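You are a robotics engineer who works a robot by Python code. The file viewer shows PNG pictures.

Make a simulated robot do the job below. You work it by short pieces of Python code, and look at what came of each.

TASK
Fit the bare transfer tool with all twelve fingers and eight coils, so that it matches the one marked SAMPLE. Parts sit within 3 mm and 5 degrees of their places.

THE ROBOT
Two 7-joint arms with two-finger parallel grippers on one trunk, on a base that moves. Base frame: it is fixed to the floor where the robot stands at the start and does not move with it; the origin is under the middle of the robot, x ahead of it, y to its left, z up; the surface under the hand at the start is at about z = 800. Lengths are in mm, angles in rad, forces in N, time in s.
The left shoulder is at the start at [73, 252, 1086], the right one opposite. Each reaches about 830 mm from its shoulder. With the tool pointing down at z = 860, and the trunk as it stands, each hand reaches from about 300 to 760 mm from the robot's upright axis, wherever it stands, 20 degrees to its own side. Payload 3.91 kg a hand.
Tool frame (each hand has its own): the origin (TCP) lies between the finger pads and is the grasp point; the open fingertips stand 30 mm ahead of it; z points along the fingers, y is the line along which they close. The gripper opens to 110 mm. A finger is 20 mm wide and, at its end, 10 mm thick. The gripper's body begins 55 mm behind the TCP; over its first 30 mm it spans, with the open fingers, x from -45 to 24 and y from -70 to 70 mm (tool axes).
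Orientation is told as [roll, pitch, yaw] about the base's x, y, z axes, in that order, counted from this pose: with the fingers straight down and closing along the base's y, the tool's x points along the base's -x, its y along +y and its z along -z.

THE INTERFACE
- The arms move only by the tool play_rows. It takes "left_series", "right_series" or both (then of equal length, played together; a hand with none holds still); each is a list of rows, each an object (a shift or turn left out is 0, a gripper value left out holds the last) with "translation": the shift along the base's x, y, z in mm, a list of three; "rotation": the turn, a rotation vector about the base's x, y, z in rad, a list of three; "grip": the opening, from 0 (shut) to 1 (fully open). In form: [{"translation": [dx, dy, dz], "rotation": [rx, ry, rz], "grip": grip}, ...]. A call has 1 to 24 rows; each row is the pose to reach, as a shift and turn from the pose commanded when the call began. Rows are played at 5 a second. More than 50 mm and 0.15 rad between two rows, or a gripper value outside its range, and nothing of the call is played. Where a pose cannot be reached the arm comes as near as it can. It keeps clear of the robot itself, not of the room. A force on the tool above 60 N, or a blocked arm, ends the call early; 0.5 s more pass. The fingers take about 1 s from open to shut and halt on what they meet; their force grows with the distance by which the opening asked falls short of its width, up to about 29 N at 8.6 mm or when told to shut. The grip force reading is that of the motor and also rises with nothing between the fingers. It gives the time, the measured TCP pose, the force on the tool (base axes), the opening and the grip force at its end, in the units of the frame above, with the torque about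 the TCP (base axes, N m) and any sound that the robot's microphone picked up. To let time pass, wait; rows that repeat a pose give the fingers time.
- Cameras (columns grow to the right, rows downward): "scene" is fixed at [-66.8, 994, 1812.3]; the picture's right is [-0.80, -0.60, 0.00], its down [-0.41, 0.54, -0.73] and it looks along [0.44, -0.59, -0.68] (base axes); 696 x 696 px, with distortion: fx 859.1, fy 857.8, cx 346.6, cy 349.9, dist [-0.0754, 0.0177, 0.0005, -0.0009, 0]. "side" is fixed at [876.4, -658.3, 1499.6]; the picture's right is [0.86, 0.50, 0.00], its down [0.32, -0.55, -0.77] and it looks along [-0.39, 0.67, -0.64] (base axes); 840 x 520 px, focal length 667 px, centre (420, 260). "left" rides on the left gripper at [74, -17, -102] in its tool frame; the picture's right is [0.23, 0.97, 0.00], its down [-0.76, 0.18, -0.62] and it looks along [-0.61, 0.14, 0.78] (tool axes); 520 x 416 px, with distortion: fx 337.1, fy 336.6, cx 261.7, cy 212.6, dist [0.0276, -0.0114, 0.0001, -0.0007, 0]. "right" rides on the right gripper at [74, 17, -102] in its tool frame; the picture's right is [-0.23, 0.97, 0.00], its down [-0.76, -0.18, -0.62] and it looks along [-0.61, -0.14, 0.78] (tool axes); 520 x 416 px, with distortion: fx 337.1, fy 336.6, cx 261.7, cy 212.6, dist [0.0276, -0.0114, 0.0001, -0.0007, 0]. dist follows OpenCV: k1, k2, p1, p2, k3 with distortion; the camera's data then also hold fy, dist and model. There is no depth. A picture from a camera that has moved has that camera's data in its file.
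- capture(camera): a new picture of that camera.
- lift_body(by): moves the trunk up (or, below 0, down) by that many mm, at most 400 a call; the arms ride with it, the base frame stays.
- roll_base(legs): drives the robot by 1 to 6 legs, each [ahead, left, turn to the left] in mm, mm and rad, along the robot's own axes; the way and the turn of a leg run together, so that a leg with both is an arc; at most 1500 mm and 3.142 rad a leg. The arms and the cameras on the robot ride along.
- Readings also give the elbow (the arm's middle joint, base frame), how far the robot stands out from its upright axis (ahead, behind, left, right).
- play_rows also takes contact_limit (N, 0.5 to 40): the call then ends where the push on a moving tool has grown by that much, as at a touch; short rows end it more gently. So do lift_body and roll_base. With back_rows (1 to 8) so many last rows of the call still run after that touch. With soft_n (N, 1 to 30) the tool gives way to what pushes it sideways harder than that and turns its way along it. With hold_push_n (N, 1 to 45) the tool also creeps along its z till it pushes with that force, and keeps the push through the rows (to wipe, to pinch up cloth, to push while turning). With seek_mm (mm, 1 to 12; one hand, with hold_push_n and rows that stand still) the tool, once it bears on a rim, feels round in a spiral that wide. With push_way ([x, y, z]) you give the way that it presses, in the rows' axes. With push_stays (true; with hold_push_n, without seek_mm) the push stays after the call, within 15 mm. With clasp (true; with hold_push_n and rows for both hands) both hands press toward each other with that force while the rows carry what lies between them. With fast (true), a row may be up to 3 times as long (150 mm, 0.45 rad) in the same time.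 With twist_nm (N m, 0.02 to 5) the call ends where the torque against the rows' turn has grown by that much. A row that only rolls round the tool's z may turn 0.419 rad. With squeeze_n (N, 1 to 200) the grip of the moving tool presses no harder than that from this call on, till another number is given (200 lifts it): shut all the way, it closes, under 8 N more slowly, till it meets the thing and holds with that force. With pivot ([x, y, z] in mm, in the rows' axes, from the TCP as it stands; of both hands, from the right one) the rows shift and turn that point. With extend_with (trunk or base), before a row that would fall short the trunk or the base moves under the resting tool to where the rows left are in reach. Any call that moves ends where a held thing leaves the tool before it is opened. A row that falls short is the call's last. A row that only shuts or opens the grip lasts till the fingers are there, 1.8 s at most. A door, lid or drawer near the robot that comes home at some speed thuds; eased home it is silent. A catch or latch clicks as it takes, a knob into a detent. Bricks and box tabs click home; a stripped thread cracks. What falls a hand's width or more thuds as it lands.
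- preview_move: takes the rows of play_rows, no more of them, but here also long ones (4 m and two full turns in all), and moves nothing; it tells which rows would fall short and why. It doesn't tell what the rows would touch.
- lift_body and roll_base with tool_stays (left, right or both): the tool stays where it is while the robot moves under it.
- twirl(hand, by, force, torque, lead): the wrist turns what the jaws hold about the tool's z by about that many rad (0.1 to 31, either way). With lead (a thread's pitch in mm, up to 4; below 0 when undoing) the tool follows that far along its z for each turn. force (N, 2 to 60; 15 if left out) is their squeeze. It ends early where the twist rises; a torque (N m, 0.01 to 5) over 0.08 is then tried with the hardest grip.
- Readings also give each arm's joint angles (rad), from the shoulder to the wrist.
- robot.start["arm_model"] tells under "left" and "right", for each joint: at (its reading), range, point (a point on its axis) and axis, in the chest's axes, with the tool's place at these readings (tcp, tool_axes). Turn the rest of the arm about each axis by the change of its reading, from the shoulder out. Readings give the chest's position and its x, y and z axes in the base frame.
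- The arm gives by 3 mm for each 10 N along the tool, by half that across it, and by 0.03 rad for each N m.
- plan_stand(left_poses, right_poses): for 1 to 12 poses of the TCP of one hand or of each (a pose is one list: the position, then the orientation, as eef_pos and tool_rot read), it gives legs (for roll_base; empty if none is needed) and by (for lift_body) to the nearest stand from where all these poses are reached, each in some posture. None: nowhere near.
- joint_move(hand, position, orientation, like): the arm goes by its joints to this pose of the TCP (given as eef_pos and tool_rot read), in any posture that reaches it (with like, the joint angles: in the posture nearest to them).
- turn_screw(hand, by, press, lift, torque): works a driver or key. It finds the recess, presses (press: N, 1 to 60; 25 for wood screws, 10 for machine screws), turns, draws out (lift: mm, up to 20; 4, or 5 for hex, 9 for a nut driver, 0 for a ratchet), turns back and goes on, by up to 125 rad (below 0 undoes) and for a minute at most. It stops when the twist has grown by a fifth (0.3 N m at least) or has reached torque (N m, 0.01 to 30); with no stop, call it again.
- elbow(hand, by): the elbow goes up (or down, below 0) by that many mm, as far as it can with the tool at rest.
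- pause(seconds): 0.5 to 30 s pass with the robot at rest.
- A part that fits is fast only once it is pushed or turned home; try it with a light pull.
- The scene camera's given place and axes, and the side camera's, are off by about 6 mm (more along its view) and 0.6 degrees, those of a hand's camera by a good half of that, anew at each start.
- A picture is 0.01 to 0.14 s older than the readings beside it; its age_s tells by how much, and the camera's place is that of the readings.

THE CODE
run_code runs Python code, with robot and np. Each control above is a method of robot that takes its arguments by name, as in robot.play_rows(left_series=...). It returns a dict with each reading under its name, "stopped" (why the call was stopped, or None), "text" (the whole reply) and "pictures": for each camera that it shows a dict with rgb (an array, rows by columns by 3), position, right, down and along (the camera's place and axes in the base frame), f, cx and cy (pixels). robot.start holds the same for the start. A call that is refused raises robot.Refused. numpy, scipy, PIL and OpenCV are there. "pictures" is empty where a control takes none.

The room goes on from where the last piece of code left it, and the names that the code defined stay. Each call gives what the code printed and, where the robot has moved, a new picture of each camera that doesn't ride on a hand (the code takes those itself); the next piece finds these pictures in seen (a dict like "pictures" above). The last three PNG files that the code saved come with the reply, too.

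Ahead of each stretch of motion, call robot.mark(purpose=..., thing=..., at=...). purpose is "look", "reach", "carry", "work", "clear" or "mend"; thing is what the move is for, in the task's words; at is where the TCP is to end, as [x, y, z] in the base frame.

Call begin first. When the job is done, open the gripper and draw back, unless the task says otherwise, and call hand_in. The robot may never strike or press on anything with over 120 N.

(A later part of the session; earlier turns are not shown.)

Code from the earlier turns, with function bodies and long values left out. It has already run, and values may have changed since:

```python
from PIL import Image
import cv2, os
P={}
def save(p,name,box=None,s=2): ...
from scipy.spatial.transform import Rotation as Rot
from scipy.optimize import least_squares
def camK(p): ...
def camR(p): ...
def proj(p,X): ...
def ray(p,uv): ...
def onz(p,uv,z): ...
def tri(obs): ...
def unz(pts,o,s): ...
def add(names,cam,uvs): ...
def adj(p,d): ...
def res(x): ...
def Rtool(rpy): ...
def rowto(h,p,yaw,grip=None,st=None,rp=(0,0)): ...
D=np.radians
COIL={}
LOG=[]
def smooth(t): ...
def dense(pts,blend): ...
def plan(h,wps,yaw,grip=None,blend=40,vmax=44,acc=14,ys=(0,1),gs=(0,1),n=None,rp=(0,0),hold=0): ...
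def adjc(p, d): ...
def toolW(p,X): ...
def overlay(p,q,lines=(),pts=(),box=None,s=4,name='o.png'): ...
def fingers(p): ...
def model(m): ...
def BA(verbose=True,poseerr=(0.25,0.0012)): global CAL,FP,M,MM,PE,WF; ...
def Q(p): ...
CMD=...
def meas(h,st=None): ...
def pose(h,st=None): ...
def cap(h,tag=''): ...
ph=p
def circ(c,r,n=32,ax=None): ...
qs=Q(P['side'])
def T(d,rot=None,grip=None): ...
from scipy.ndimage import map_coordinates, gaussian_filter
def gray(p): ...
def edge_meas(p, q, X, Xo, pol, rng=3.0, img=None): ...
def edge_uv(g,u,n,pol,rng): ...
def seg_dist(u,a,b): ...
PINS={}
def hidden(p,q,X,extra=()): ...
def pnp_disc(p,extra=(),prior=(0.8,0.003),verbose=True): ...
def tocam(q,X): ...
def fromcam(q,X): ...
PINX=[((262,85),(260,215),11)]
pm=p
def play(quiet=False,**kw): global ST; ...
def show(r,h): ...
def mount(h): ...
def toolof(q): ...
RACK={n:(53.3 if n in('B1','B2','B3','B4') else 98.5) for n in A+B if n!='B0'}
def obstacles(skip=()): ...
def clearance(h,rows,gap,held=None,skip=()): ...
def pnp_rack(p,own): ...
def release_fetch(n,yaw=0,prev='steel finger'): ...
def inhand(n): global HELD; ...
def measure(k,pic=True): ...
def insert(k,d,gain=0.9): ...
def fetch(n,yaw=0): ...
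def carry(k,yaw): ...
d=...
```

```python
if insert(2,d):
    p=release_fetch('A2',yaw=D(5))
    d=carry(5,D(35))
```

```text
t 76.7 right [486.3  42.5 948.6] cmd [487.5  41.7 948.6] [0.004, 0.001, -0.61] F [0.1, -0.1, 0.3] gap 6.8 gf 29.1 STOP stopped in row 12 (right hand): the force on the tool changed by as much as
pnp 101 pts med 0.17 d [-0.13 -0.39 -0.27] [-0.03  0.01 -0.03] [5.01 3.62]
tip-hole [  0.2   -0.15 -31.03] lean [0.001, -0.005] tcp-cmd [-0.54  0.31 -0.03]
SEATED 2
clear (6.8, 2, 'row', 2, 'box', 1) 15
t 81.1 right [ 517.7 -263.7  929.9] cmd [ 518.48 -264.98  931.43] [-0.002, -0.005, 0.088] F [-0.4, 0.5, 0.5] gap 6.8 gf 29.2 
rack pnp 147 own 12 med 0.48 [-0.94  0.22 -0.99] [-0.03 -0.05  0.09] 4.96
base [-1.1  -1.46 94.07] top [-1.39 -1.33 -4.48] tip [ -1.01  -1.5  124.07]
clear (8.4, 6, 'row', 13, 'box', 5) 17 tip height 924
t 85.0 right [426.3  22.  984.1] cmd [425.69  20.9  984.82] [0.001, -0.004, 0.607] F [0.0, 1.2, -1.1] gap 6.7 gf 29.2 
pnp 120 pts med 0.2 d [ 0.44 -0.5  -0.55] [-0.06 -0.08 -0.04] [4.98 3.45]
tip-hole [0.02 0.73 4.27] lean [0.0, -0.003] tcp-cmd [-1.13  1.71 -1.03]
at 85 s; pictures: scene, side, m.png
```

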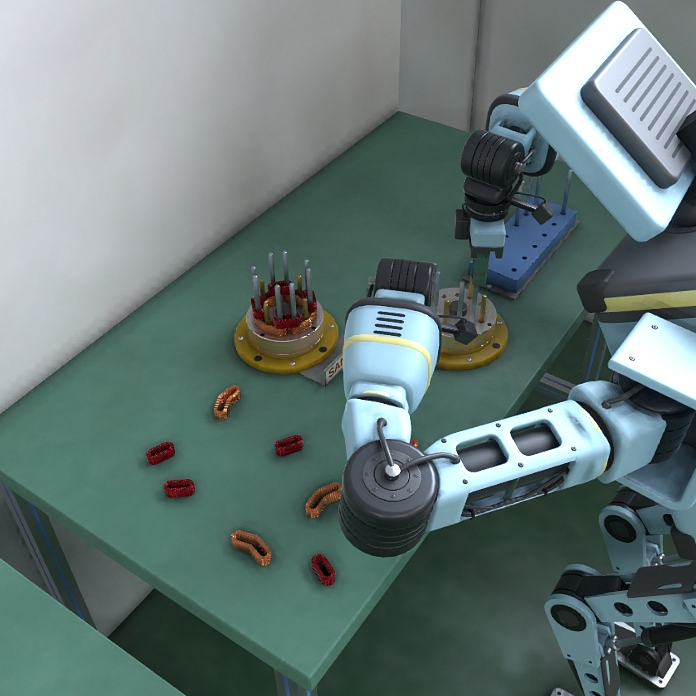

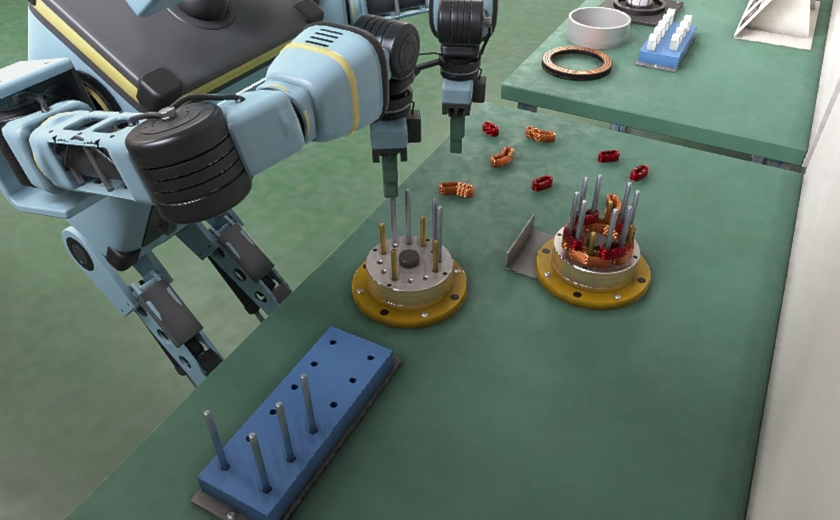

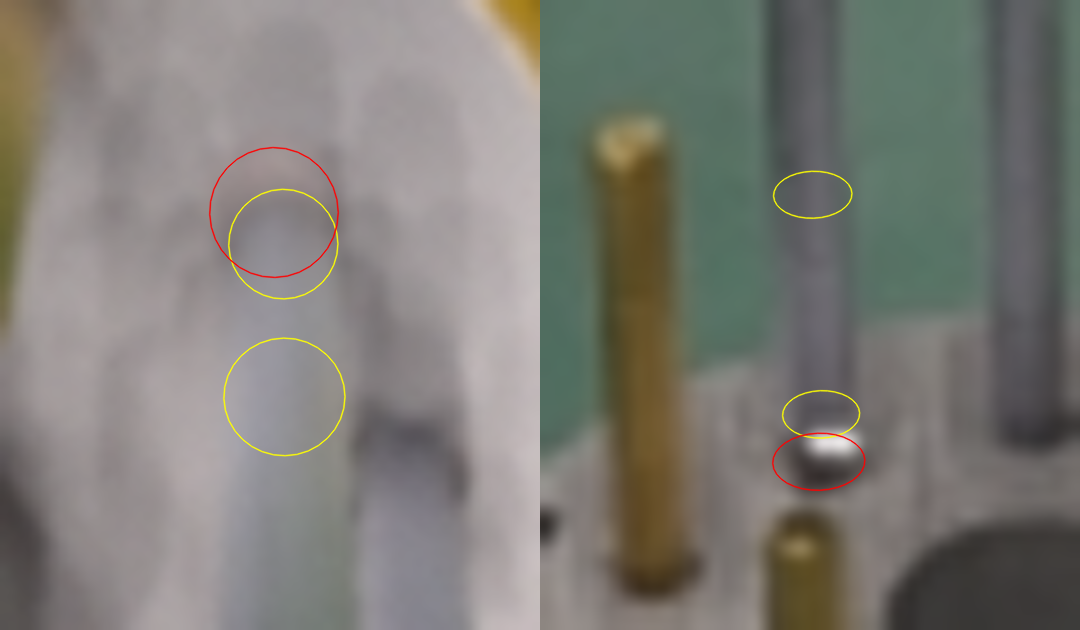

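```python
if insert(5,d):
    p=release_fetch('A3',yaw=D(5))
    d=carry(11,D(5))
```

```text
t 87.6 right [425.2  19.6 948.3] cmd [425.67  20.25 946.55] [0.001, -0.004, 0.607] F [-0.8, -0.4, 5.1] gap 6.7 gf 28.4 
pnp 114 pts med 0.15 d [ 2.47 -0.   -0.5 ] [-0.02 -0.08 -0.05] [5.03 3.49]
tip-hole [  0.32  -0.27 -31.01] lean [-0.001, -0.004] tcp-cmd [-0.95  1.17  1.96]
SEATED 5
clear (5.6, 5, 'row', 2, 'box', 1) 16
t 92.7 right [ 521.2 -310.5  932.1] cmd [ 520.53 -309.11  931.43] [0.002, 0.0, 0.092] F [-0.1, -0.6, -0.4] gap 7.1 gf 28.9 
rack pnp 145 own 12 med 0.54 [-0.48  0.75 -2.73] [ 0.09 -0.15  0.01] 4.97
base [ 0.26  0.01 95.63] top [ 0.12  0.34 -2.93] tip [  0.3   -0.09 125.63]
clear (15.1, 0, 'row', 12, 'box', 5) 14 tip height 888
t 95.9 right [506.9 -19.3 987.7] cmd [506.71 -19.93 986.37] [0.002, 0.0, 0.092] F [-0.1, 0.2, -0.4] gap 7.0 gf 29.4 
pnp 37 pts med 0.11 d [ 0.26 -0.37 -0.06] [-0.07 -0.04 -0.03] [4.98 3.48]
tip-hole [-1.24 -0.51  5.68] lean [0.0, -0.004] tcp-cmd [-1.77  0.68  0.38]
at 96 s; pictures: scene, side, m.png
```

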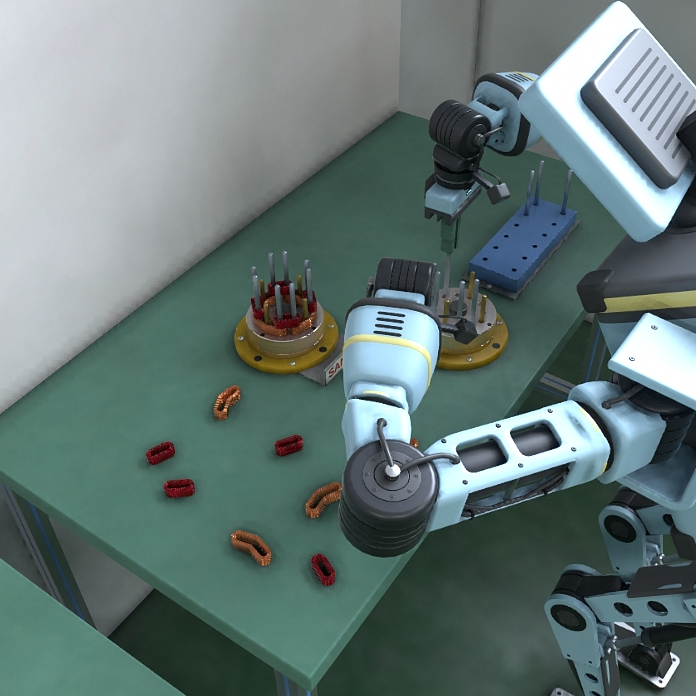

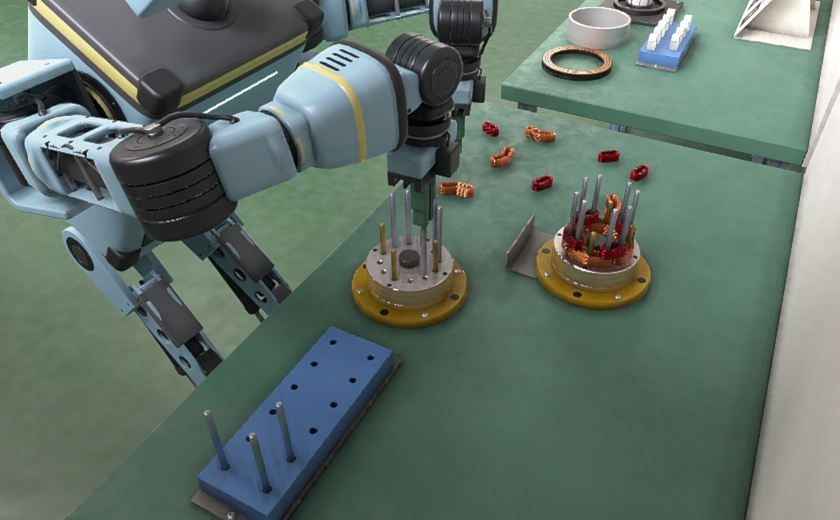

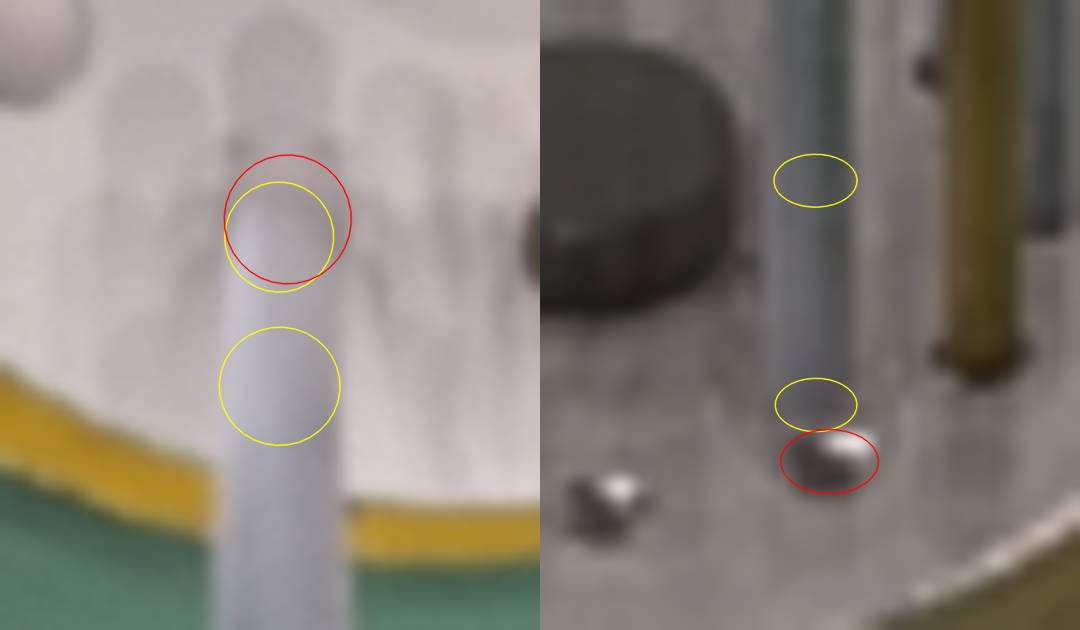

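```python
def blu(p):
    a=p['rgb'].astype(float);return gaussian_filter(a[...,2],0.5)
HC=lambda:np.array([MM[6],MM[7],MM[8]])
t=np.linspace(0,2*np.pi,72,endpoint=False);E72=np.c_[np.cos(t),np.sin(t),0*t]
sv=dict(PINS);PINS.clear()
for pp in (ph,pm):
    q=pnp_disc(pp,PINX);X=HC()+E72*65.5;u,n,st,ok=edge_meas(pp,q,X,X+E72*.1,-1,4,blu(pp));ok&=~hidden(pp,q,X)&(st>8)
    w=onz(q,u[ok],HC()[2])-HC();print(np.c_[np.degrees(t[ok]),np.linalg.norm(w[:,:2],axis=1)][::3].T.round(1))
PINS.update(sv)
save(LOG[-2],'a.png')
```

```text
pnp 212 pts med 0.25 d [ 0.21 -0.11 -0.42] [-0.04 -0.01 -0.06] [4.87 3.4 ]
[[ 55.   70.   85.  100.  115.  130.  145.  160.  175.  190.  205.  220.  235.  250. ]
 [ 65.7  65.9  66.   66.3  66.4  66.5  66.4  65.2  65.1  65.2  65.7  65.7  66.   65.9]]
pnp 213 pts med 0.3 d [-0.06  0.74 -1.71] [0.15 0.04 0.03] [4.82 3.42]
[[ 55.   70.   85.  100.  115.  130.  145.  160.  175.  190.  205.  220.  235.  250. ]
 [ 65.7  65.8  66.1  66.3  66.4  66.4  66.4  65.1  65.1  65.1  65.5  65.6  65.5  65.8]]
at 96 s; pictures: a.png
```

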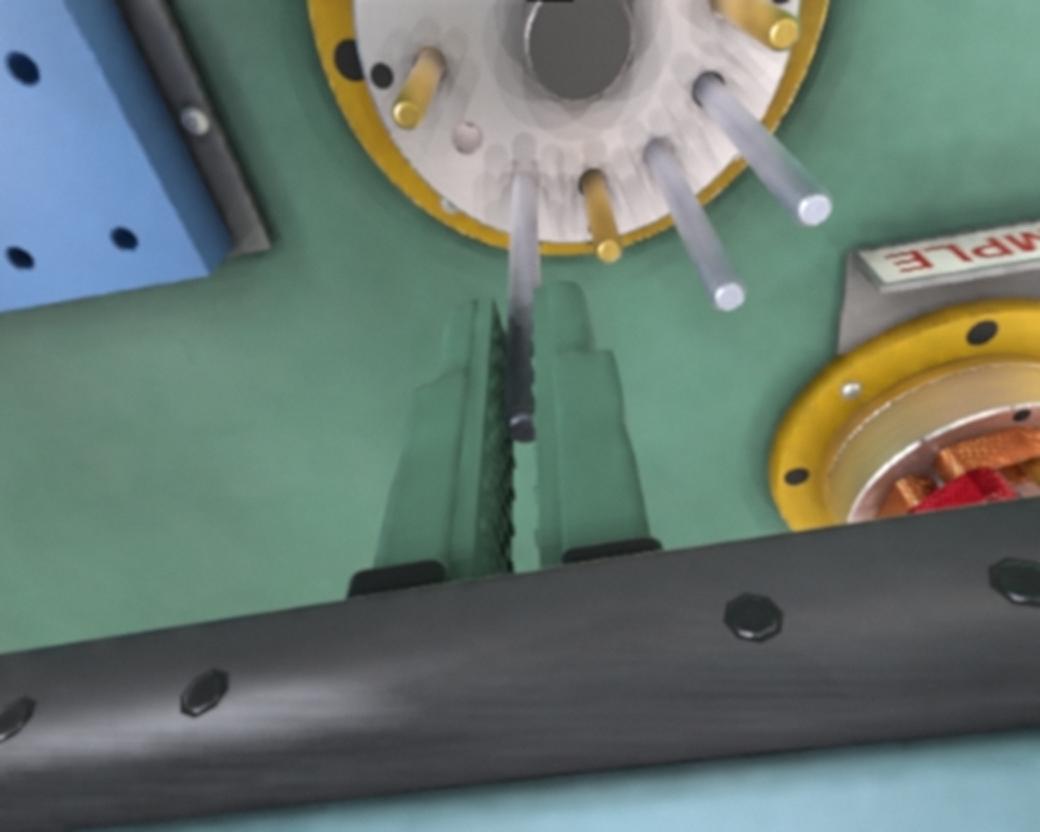

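```python
def pnp_disc(p,extra=(),prior=(0.8,0.003),verbose=True):
    q0=Q(p);t=np.linspace(0,2*np.pi,20,endpoint=False);E=np.c_[np.cos(t),np.sin(t),0*t]
    C=[];Dn=[];cl=[]
    for k in range(12):
        if k not in PINS: C+=[M[f'H{k}']]*20;Dn+=list(E);cl+=[0]*20
    for k in (0,3,6,9): C+=[M[f'D{k}']]*20;Dn+=list(E);cl+=[1]*20
    C+=[HC()]*72;Dn+=list(E72);cl+=[2]*72
    C=np.array(C);Dn=np.array(Dn);cl=np.array(cl);r0=np.array([4.95,3.5,66.0]);x=np.r_[np.zeros(6),r0];g=gray(p);b=blu(p)
    for it,rng in enumerate((4,2.5,1.5,1.5)):
        q=adjc(q0,x[:6]);X=C+Dn*x[6:][cl][:,None]
        u,n,st,ok=edge_meas(p,q,X,X+Dn*.1,1,rng,g);m=cl==2
        u[m],n[m],st[m],ok[m]=edge_meas(p,q,X[m],X[m]+Dn[m]*.1,-1,rng,b)
        ok&=~hidden(p,q,np.where(m[:,None],X-Dn*3.5,X),extra)&(st>4)
        w=np.array([1/0.6,1/0.3,1/0.6])[cl]*np.clip(st/15,0.3,1)
        def res(x):
            e=((proj(adjc(q0,x[:6]),C[ok]+Dn[ok]*x[6:][cl[ok]][:,None])-u[ok])*n[ok]).sum(1)
            return np.r_[e*w[ok]*0.6,x[:3]/prior[0],x[3:6]/prior[1],(x[6:]-r0)/[0.2,0.2,0.12]]
        x=least_squares(res,x,x_scale=[1,1,1,.003,.003,.003,1,1,1],loss='soft_l1').x
    e=res(x)[:ok.sum()]/w[ok]/0.6
    if verbose: print('pnp',np.bincount(cl[ok],minlength=3),'med',np.median(np.abs(e)).round(2),'d',x[:3],np.degrees(x[3:6]),x[6:])
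    return adjc(q0,x[:6])
d2=measure(11,pic=False)
d=(d+d2)/2+[-0.2,-0.1,0]
if insert(11,d):
    p=release_fetch('A4',yaw=D(5))
    d=carry(10,D(35))
```

```text
pnp [16 20 24] med 0.16 d [ 0.23 -0.06 -0.77] [-0.01  0.02 -0.23] [ 5.08  3.49 65.88]
tip-hole [-1.21 -0.52  6.5 ] lean [-0.001, -0.005] tcp-cmd [-1.89  0.52  1.21]
t 98.9 right [507.2 -19.  949.5] cmd [507.99 -19.37 949.5 ] [0.002, 0.002, 0.092] F [0.0, -0.1, 1.1] gap 7.0 gf 29.1 STOP stopped in row 12 (right hand): the force on the tool changed by as much as
pnp [19 26 23] med 0.23 d [ 0.47 -0.48 -0.6 ] [ 0.02 -0.05 -0.09] [ 5.13  3.53 65.68]
tip-hole [  0.61   0.43 -31.45] lean [0.001, -0.001] tcp-cmd [-1.17  1.39  0.12]
SEATED 11
clear (5.9, 11, 'row', 2, 'box', 1) 16
t 103.6 right [ 523.2 -352.7  931.6] cmd [ 522.57 -353.24  931.43] [0.002, 0.0, 0.092] F [-1.1, -0.8, 0.5] gap 6.7 gf 28.9 
rack pnp 104 own 12 med 0.41 [-0.28  0.69 -1.6 ] [ 0.06 -0.    0.07] 4.9
base [ 0.74 -0.15 95.79] top [ 0.72 -0.24 -2.77] tip [  0.74  -0.12 125.79]
clear (7.7, 11, 'row', 14, 'box', 1) 15 tip height 888
t 107.0 right [491.8 -35.5 986.1] cmd [491.3  -36.73 986.53] [-0.002, -0.002, 0.614] F [-0.1, 0.2, -0.4] gap 6.6 gf 29.0 
pnp [19 28 24] med 0.24 d [ 1.78 -0.05 -0.11] [ 0.01 -0.12 -0.03] [ 4.85  3.47 65.92]
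tip-hole [-0.24  0.73  5.07] lean [-0.002, -0.001] tcp-cmd [-1.35  2.13 -0.23]
at 107 s; pictures: scene, side, m.png
```

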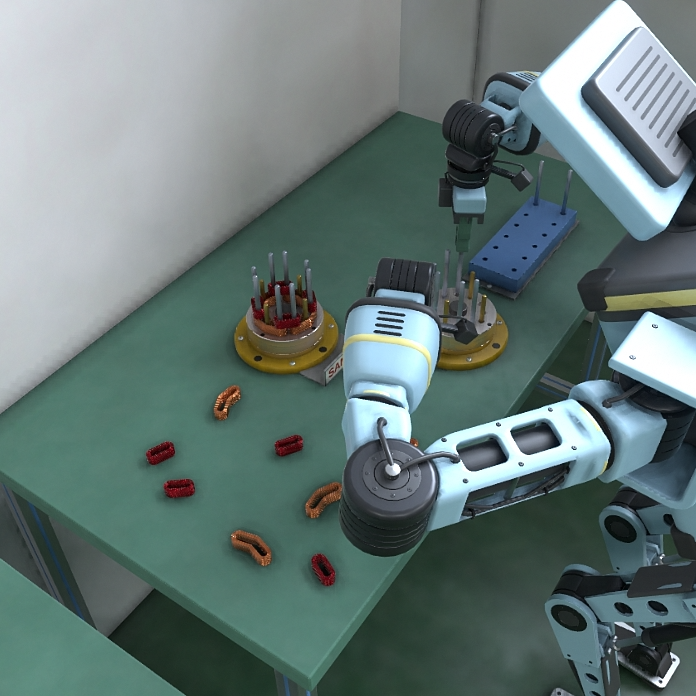

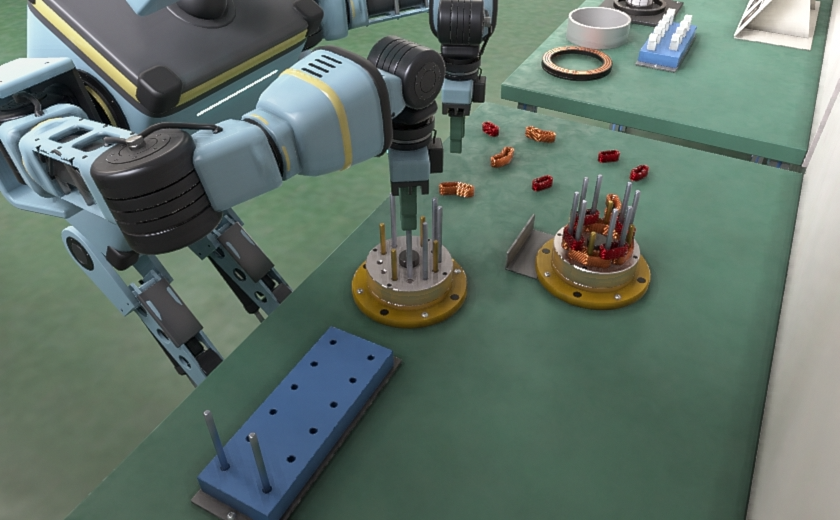

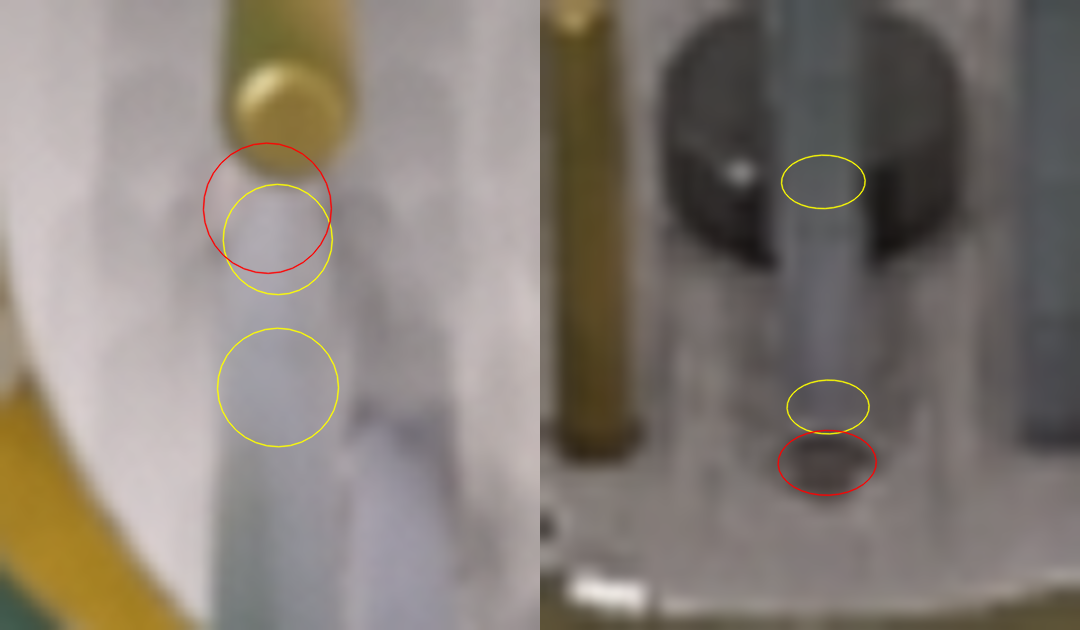

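```python
if insert(10,d):
    p=release_fetch('A5',yaw=D(0))
    d=carry(8,D(-10))
```

```text
t 109.6 right [491.1 -36.  949.6] cmd [491.52 -37.39 947.46] [-0.001, -0.003, 0.614] F [0.1, 0.8, 4.3] gap 6.6 gf 28.8 
pnp [28 27 24] med 0.51 d [ 0.38 -0.27 -1.49] [-0.06 -0.01  0.05] [ 4.81  3.57 65.87]
tip-hole [ -0.11  -0.5  -31.35] lean [-0.002, -0.0] tcp-cmd [-1.53  1.63  2.42]
SEATED 10
clear (5.8, 10, 'row', 2, 'box', 1) 17
t 115.3 right [ 523.2 -396.6  931.8] cmd [ 524.62 -397.37  931.43] [0.004, -0.003, 0.001] F [0.1, 0.2, 0.6] gap 6.9 gf 28.9 
rack pnp 82 own 13 med 0.38 [-0.66  1.42 -1.24] [ 0.08 -0.15  0.17] 4.93
base [ 0.36 -1.03 94.85] top [-0.16 -0.66 -3.7 ] tip [  0.52  -1.15 124.85]
clear (11.3, 9, 'row', 13, 'box', 5) 16 tip height 888
t 118.9 right [445.8 -39.1 985.6] cmd [446.25 -39.27 985.6 ] [0.0, -0.001, -0.175] F [-0.5, 0.1, -0.7] gap 6.8 gf 28.9 
pnp [21 18 26] med 0.22 d [-0.06  0.18 -0.54] [ 0.05 -0.04 -0.04] [ 4.99  3.39 65.95]
tip-hole [-0.38 -1.05  4.87] lean [0.005, -0.002] tcp-cmd [-0.47  0.46 -0.43]
at 119 s; pictures: scene, side, m.png
```

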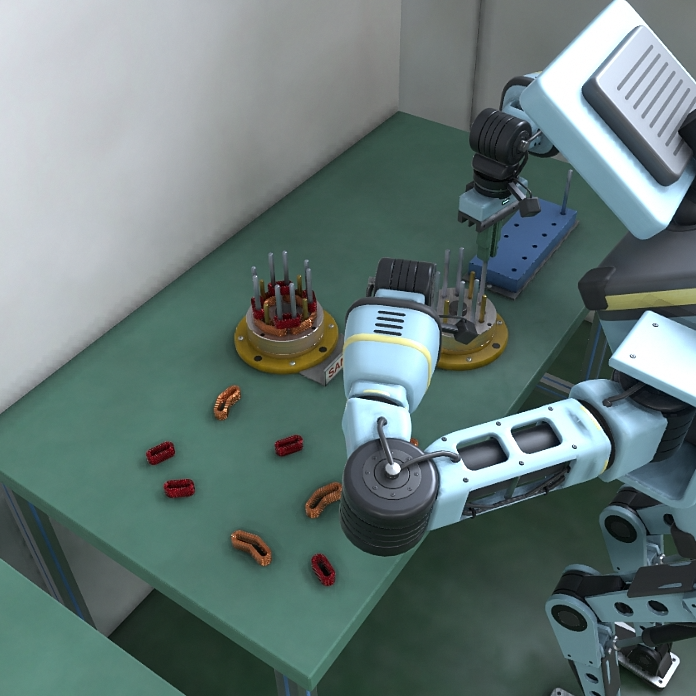

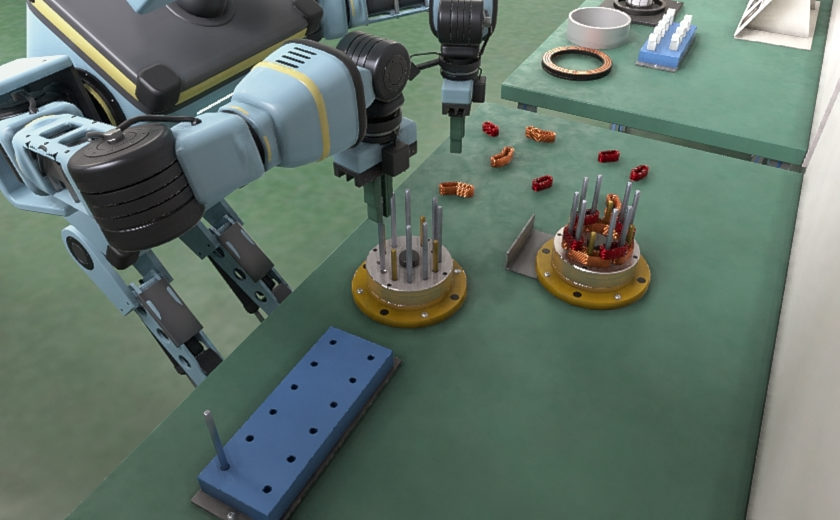

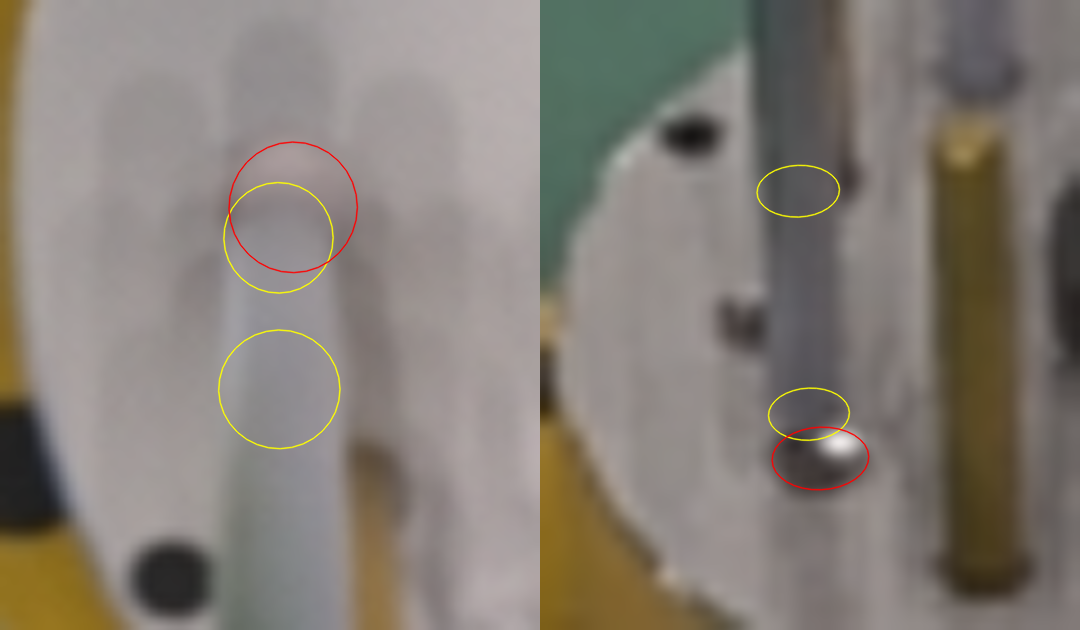

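```python
if insert(8,d+[-0.3,-0.1,0]):
    p=release_fetch('B5',yaw=D(-20))
    d=carry(7,D(-38))
```

```text
t 121.5 right [446.7 -37.8 949.7] cmd [446.86 -38.24 946.73] [0.0, -0.001, -0.175] F [-1.6, -0.7, 5.2] gap 6.9 gf 28.9 
pnp [17 27 28] med 0.29 d [ 0.29 -1.    0.15] [ 0.03 -0.15  0.02] [ 4.92  3.57 65.95]
tip-hole [  0.12   0.44 -31.32] lean [0.004, -0.002] tcp-cmd [-0.72  0.96  2.25]
SEATED 8
clear (6.7, 8, 'row', 2, 'box', 1) 17
t 126.8 right [ 464.  -399.7  933.1] cmd [ 464.47 -400.15  931.43] [-0.001, -0.006, -0.347] F [-0.8, -0.4, 0.4] gap 7.4 gf 28.5 
rack pnp 114 own 12 med 0.38 [-0.92  0.94 -0.88] [-0.01  0.03  0.17] 4.86
base [ 0.59 -0.34 95.72] top [ 0.11 -0.43 -2.84] tip [  0.73  -0.31 125.72]
clear (7.7, 8, 'row', 20, 'box', 0) 21 tip height 966
t 131.4 right [428.5 -24.7 984.5] cmd [429.12 -23.92 986.46] [0.002, 0.002, -0.663] F [0.6, -0.1, -1.2] gap 7.4 gf 28.6 
pnp [ 5 44 30] med 0.12 d [-0.86  0.36  0.12] [0.14 0.07 0.08] [ 5.11  3.49 65.79]
tip-hole [-1.41 -0.71  5.27] lean [0.005, -0.004] tcp-cmd [-0.98  0.65 -0.03]
at 131 s; pictures: scene, side, m.png
```

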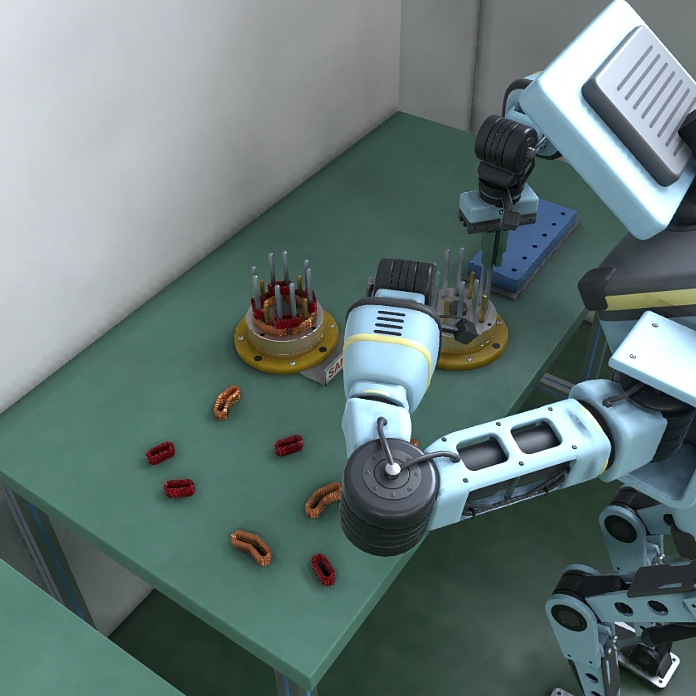

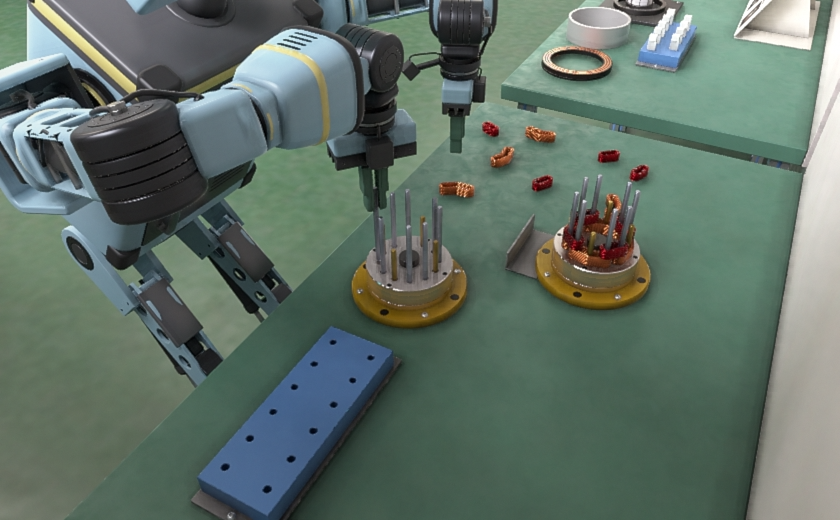

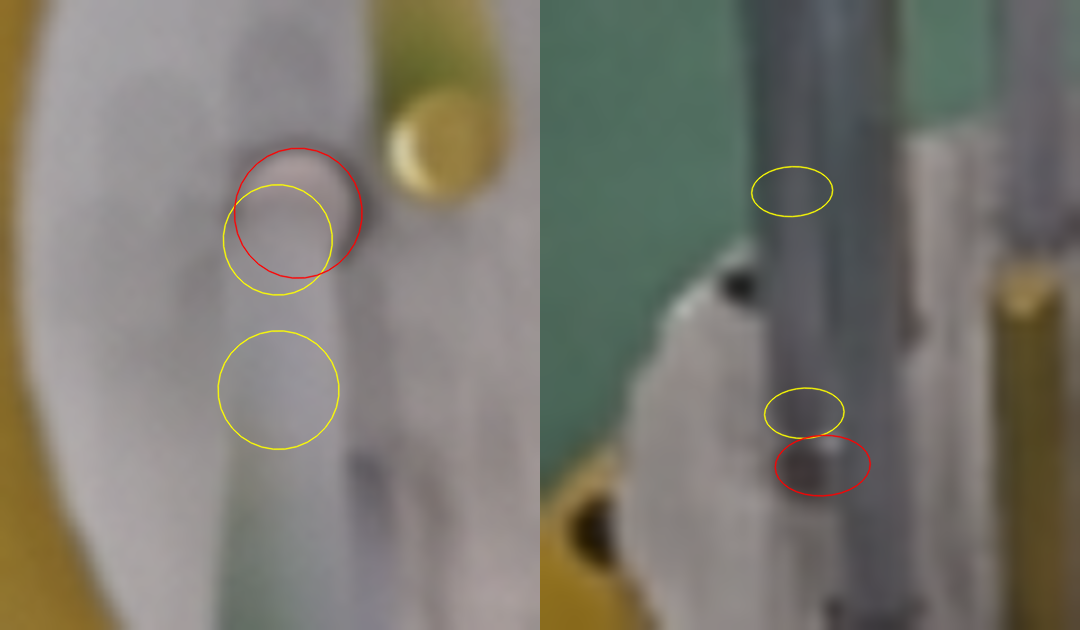

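```python
ok=insert(7,d)
pl2=cap('left','C0 above 2');save(pl2,'a.png',(205,15,305,150),8)
print(meas('left'),CMD['left'][0])
```

```text
t 134.4 right [428.2 -23.  950.9] cmd [430.39 -23.28 950.9 ] [0.001, -0.005, -0.662] F [0.5, 0.2, 0.1] gap 7.5 gf 28.6 STOP stopped in row 12 (right hand): the force on the tool changed by as much as
pnp [ 0 44 29] med 0.09 d [-1.14  0.02 -1.3 ] [0.04 0.02 0.01] [ 4.95  3.53 65.69]
tip-hole [  0.07  -0.66 -30.86] lean [0.002, -0.0] tcp-cmd [-1.17  0.54 -0.6 ]
SEATED 7
(array([400.8, 278.8, 929.5]), array([[-0.92, -0.39,  0.  ],
       [-0.39,  0.92,  0.  ],
       [-0.  ,  0.  , -1.  ]])) [400.6 277.6 930. ]
at 134 s; pictures: scene, side, a.png
```

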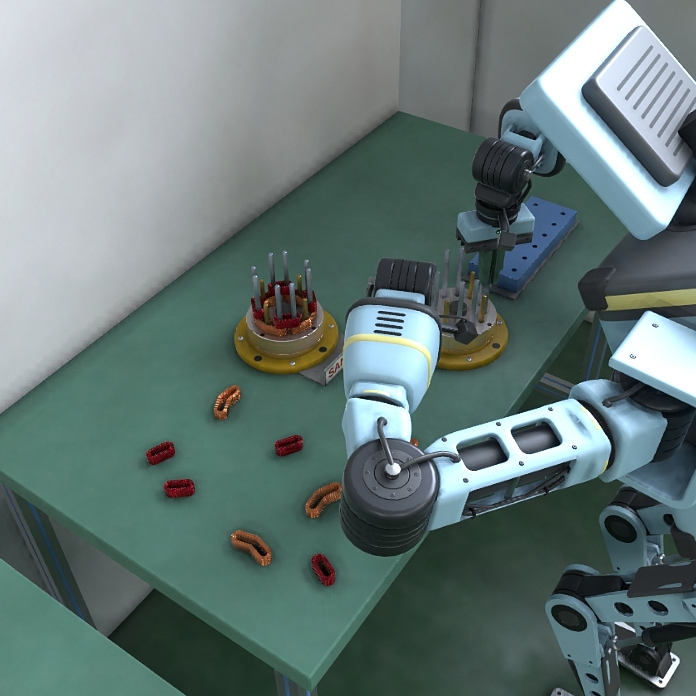

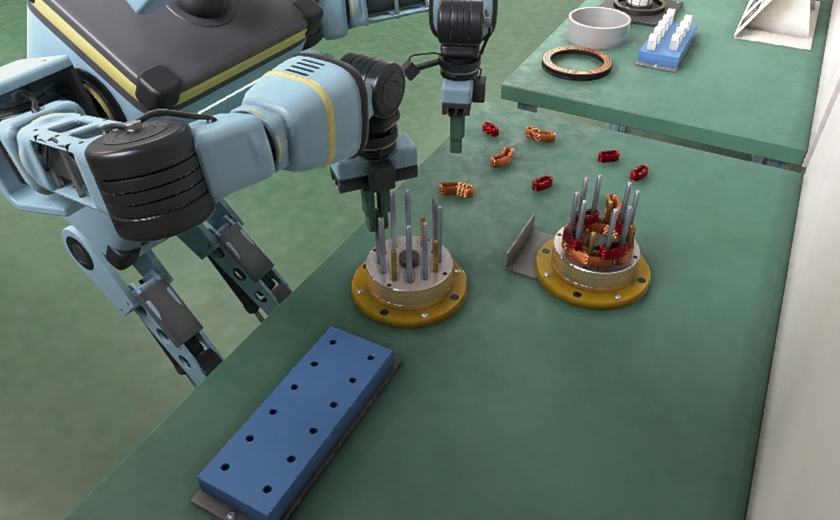

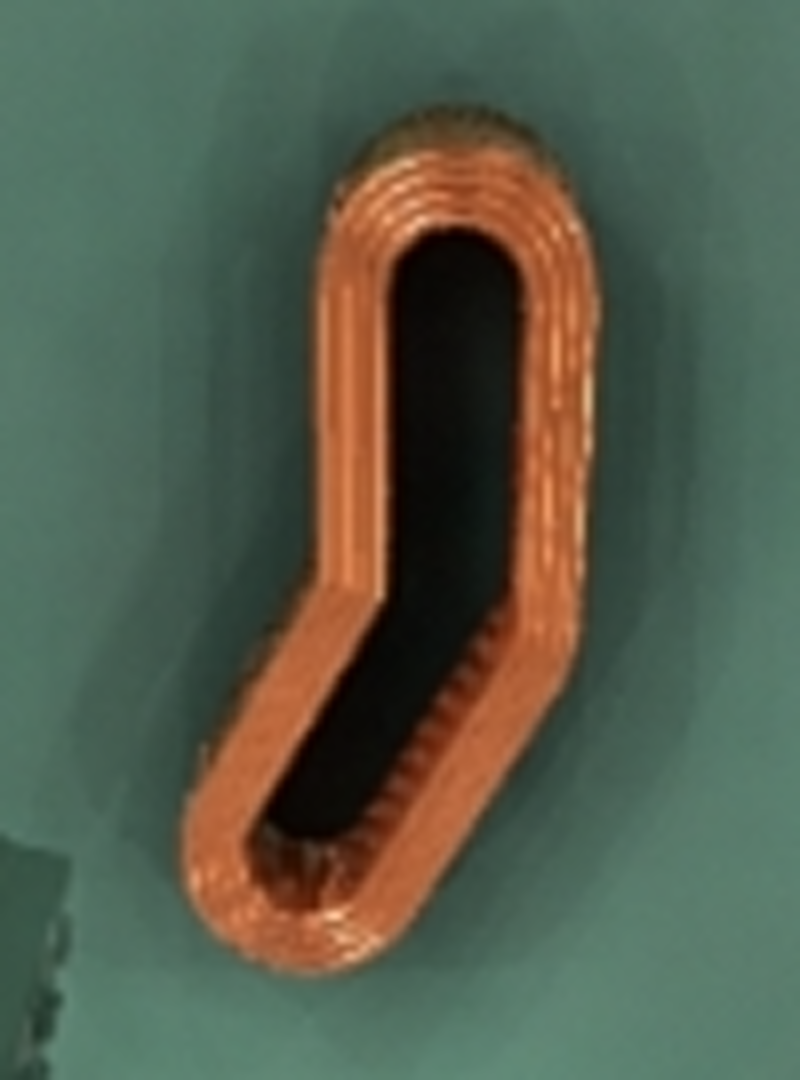

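```python
def cline(kind,L):
    # coil frame: x along the coil, y outward, z up; origin at the middle of the centre line, bottom face
    if kind=='C': return np.array([[-L*np.cos(D(15)),-L*np.sin(D(15))],[0,0],[L*np.cos(D(15)),-L*np.sin(D(15))]])
    return np.array([[-L/2,0],[L/2,0]])
def cdist(xy,cl):
    sh=xy.shape[:-1];u=xy.reshape(-1,2)
    return np.min([seg_dist(u,a,b) for a,b in zip(cl[:-1],cl[1:])],0).reshape(sh)
def redness(p):
    a=p['rgb'].astype(float);return (a[...,0]-a[...,1])/(a[...,0]+a[...,1]+25)
def render(q,V,o,Rc,kind,sh,soft):
    L,ri,ro,h=sh;c=(q['position']-o)@Rc;v=V@Rc;zs=np.linspace(0,h,9)
    t=(zs[None,:]-c[2])/v[:,2:3];xy=c[:2]+v[:,None,:2]*t[...,None];d=cdist(xy,cline(kind,L))
    s=np.minimum(ro-d.min(1),d.max(1)-ri)
    return 1/(1+np.exp(-np.clip(s/soft,-30,30)))
def Rz(a): return Rot.from_euler('z',a).as_matrix()
def patch(p,q,c,rad):
    u=proj(q,c)[0];k=int(rad*q['f']/np.linalg.norm(c-q['position']))+2
    H,Wd=p['rgb'].shape[:2];xs=np.arange(max(0,int(u[0])-k),min(Wd,int(u[0])+k+1));ys=np.arange(max(0,int(u[1])-k),min(H,int(u[1])+k+1))
    U=np.stack(np.meshgrid(xs,ys),-1).reshape(-1,2);return U,ray(q,U)
def outline(kind,sh,o,Rc,z,r):
    cl=cline(kind,sh[0]);g=np.mgrid[-45:45:.2,-25:25:.2].transpose(1,2,0);m=(cdist(g,cl)<r).astype(np.uint8)
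    c=max(cv2.findContours(m,cv2.RETR_EXTERNAL,cv2.CHAIN_APPROX_NONE)[0],key=len)[::6,0]
    xy=g[c[:,1],c[:,0]];xy=np.vstack([xy,xy[:1]]);return o+np.c_[xy,np.full(len(xy),z)]@Rc.T
def coil_lines(kind,sh,o,Rc): return [outline(kind,sh,o,Rc,sh[3],sh[1]),outline(kind,sh,o,Rc,sh[3],sh[2]),(outline(kind,sh,o,Rc,0,sh[2]),(0,255,255))]
# rectified view of the top face
q=Q(pl2);g=np.mgrid[-30:30:.08,-45:45:.08]
Rc=Rz(D(23));Xw=np.array([402,274,818])+np.stack([g[1],-g[0],0*g[0]],-1)@Rc.T
uv=proj(q,Xw.reshape(-1,3)).reshape(*g[0].shape,2).astype(np.float32)
im=cv2.remap(pl2['rgb'],uv[...,0],uv[...,1],cv2.INTER_CUBIC)
for x in range(-40,45,10): cv2.line(im,(int((x+45)/.08),0),(int((x+45)/.08),im.shape[0]),(255,255,255),1)
for y in range(-20,30,10): cv2.line(im,(0,int((y+30)/.08)),(im.shape[1],int((y+30)/.08)),(255,255,255),1)
Image.fromarray(im).save('a.png')
def softmask(p,lo=-0.08,hi=0.06): return np.clip((redness(p)-lo)/(hi-lo),0,1)
def lin_mask(p):
    a=p['rgb'].astype(float);return a[...,0]-a[...,1]
save((np.clip(lin_mask(pl2)*1.5+100,0,255)).astype(np.uint8),'b.png',(205,15,305,150),6)
save((np.clip(lin_mask(P['side'])*1.5+100,0,255)).astype(np.uint8),'c.png',(425,105,665,225),5)
```

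```text
at 134 s; pictures: a.png, b.png, c.png
```

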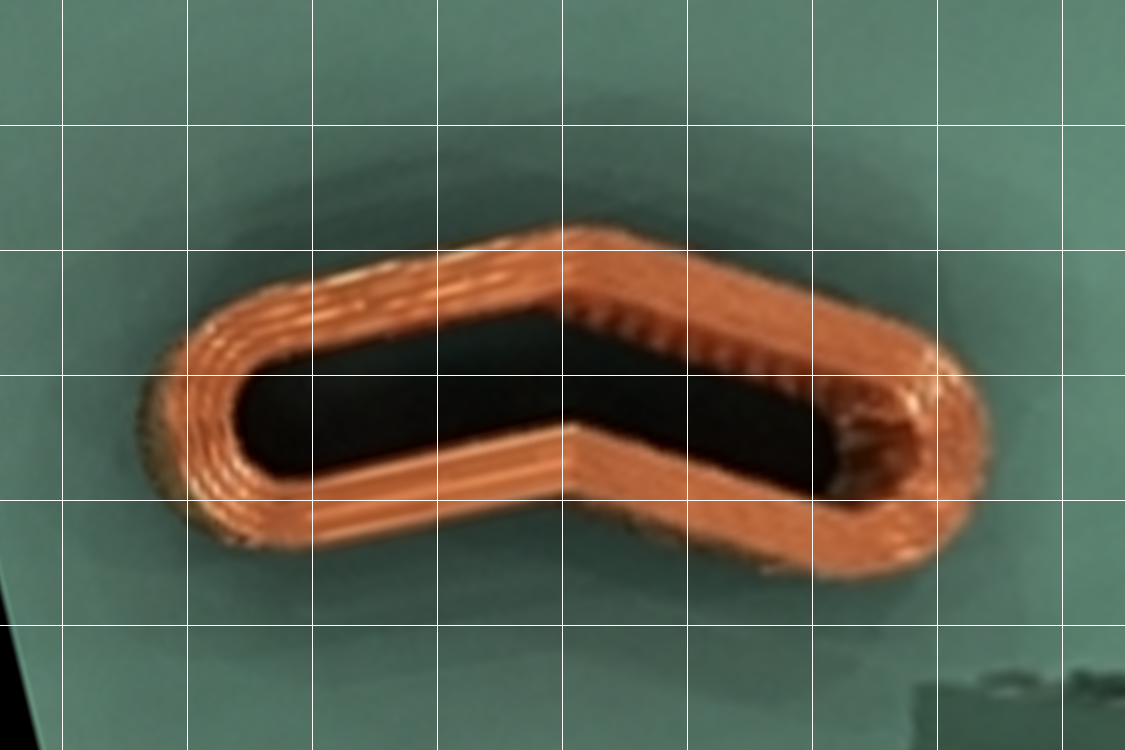

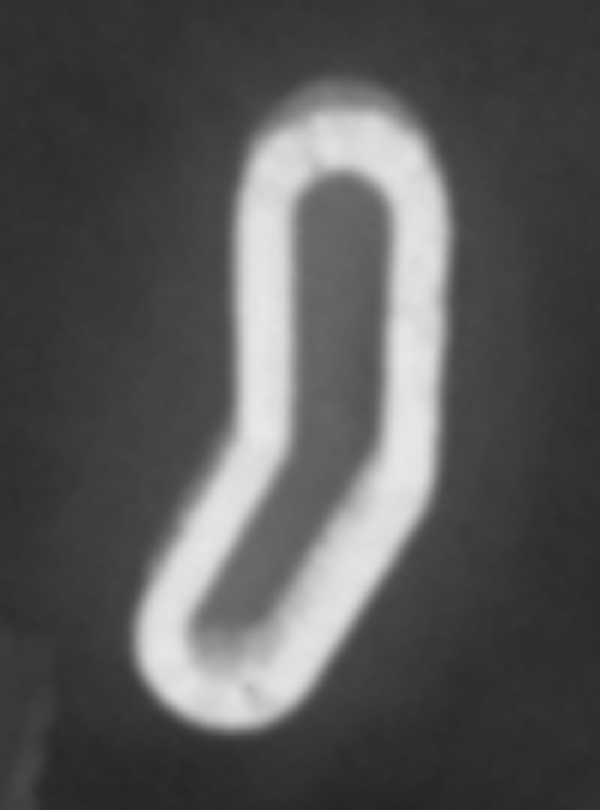

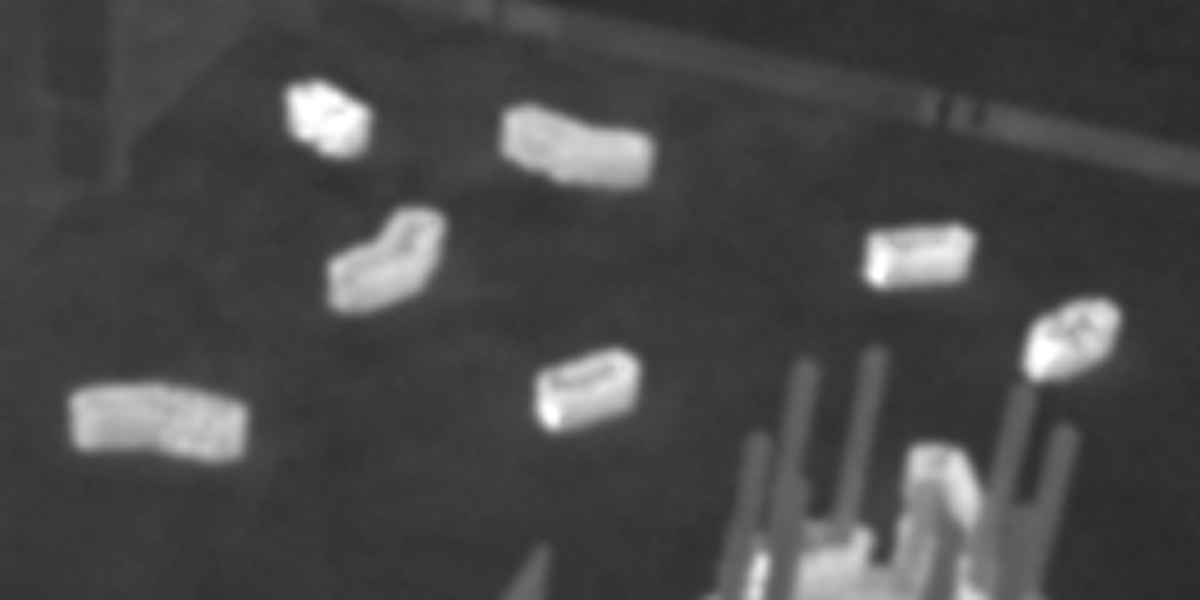

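```python
qsc=Q(P['scene'])
names8=['C0','C1','C2','C3','R0','R1','R2','R3']
CP={n:np.array([COIL[n][0][0]+1,COIL[n][0][1]-1,D(COIL[n][1]-90)]) for n in names8}
views=[]
for n in names8:
    for p_,q_ in ((P['scene'],qsc),(P['side'],qs)):
        if n=='C3' and p_ is P['side']: continue
        U,V=patch(p_,q_,np.r_[CP[n][:2],810],40 if n[0]=='C' else 30);m=lin_mask(p_)[U[:,1],U[:,0]]
        bg=np.percentile(m,30);fg=np.percentile(m[m>bg+40],40);views.append((n,q_,U,V,np.clip((m-bg)/(fg-bg),0,1)))
def resf(x):
    z0,hC,hR,roC,roR=x[:5];r=[]
    for n,q_,U,V,m in views:
        i=names8.index(n);c=x[5+3*i:8+3*i];sh=(23.3,5,roC,hC) if n[0]=='C' else (23.3,5,roR,hR)
        r.append(render(q_,V,np.r_[c[:2],z0],Rz(c[2]),n[0],sh,0.5)-m)
    return np.concatenate(r)
x0=np.r_[801,18,18,10.3,10.3,np.concatenate([CP[n] for n in names8])]
s=least_squares(resf,x0,x_scale=np.r_[1,1,1,1,1,np.tile([1,1,.04],8)],max_nfev=25)
print(s.x[:5]);
for i,n in enumerate(names8): CP[n]=s.x[5+3*i:8+3*i].copy();print(n,CP[n][:2],np.degrees(CP[n][2]).round(1))
z0,hC,hR=s.x[:3];SH={'C':(23.3,5,10.3,hC),'R':(23.3,5,10.3,hR)}
L=sum([coil_lines(n[0],SH[n[0]],np.r_[CP[n][:2],z0],Rz(CP[n][2])) for n in names8],[])
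overlay(P['side'],qs,L,box=(425,105,665,225),s=5,name='a.png')
overlay(P['scene'],qsc,L,box=(130,370,440,600),s=4,name='b.png')
overlay(pl2,Q(pl2),L[:3],box=(205,15,305,150),s=7,name='c.png')
```

```text
[801.86  16.32  16.43  10.56  10.24]
C0 [401.5  277.94] 20.0
C1 [432.59 421.07] -98.8
C2 [456.6  539.17] -178.9
C3 [676.63 363.5 ] -76.0
R0 [533.04 373.  ] -119.4
R1 [680.39 500.57] -110.0
R2 [609.45 531.33] -138.3
R3 [355.73 513.81] 158.1
at 134 s; pictures: a.png, b.png, c.png
```

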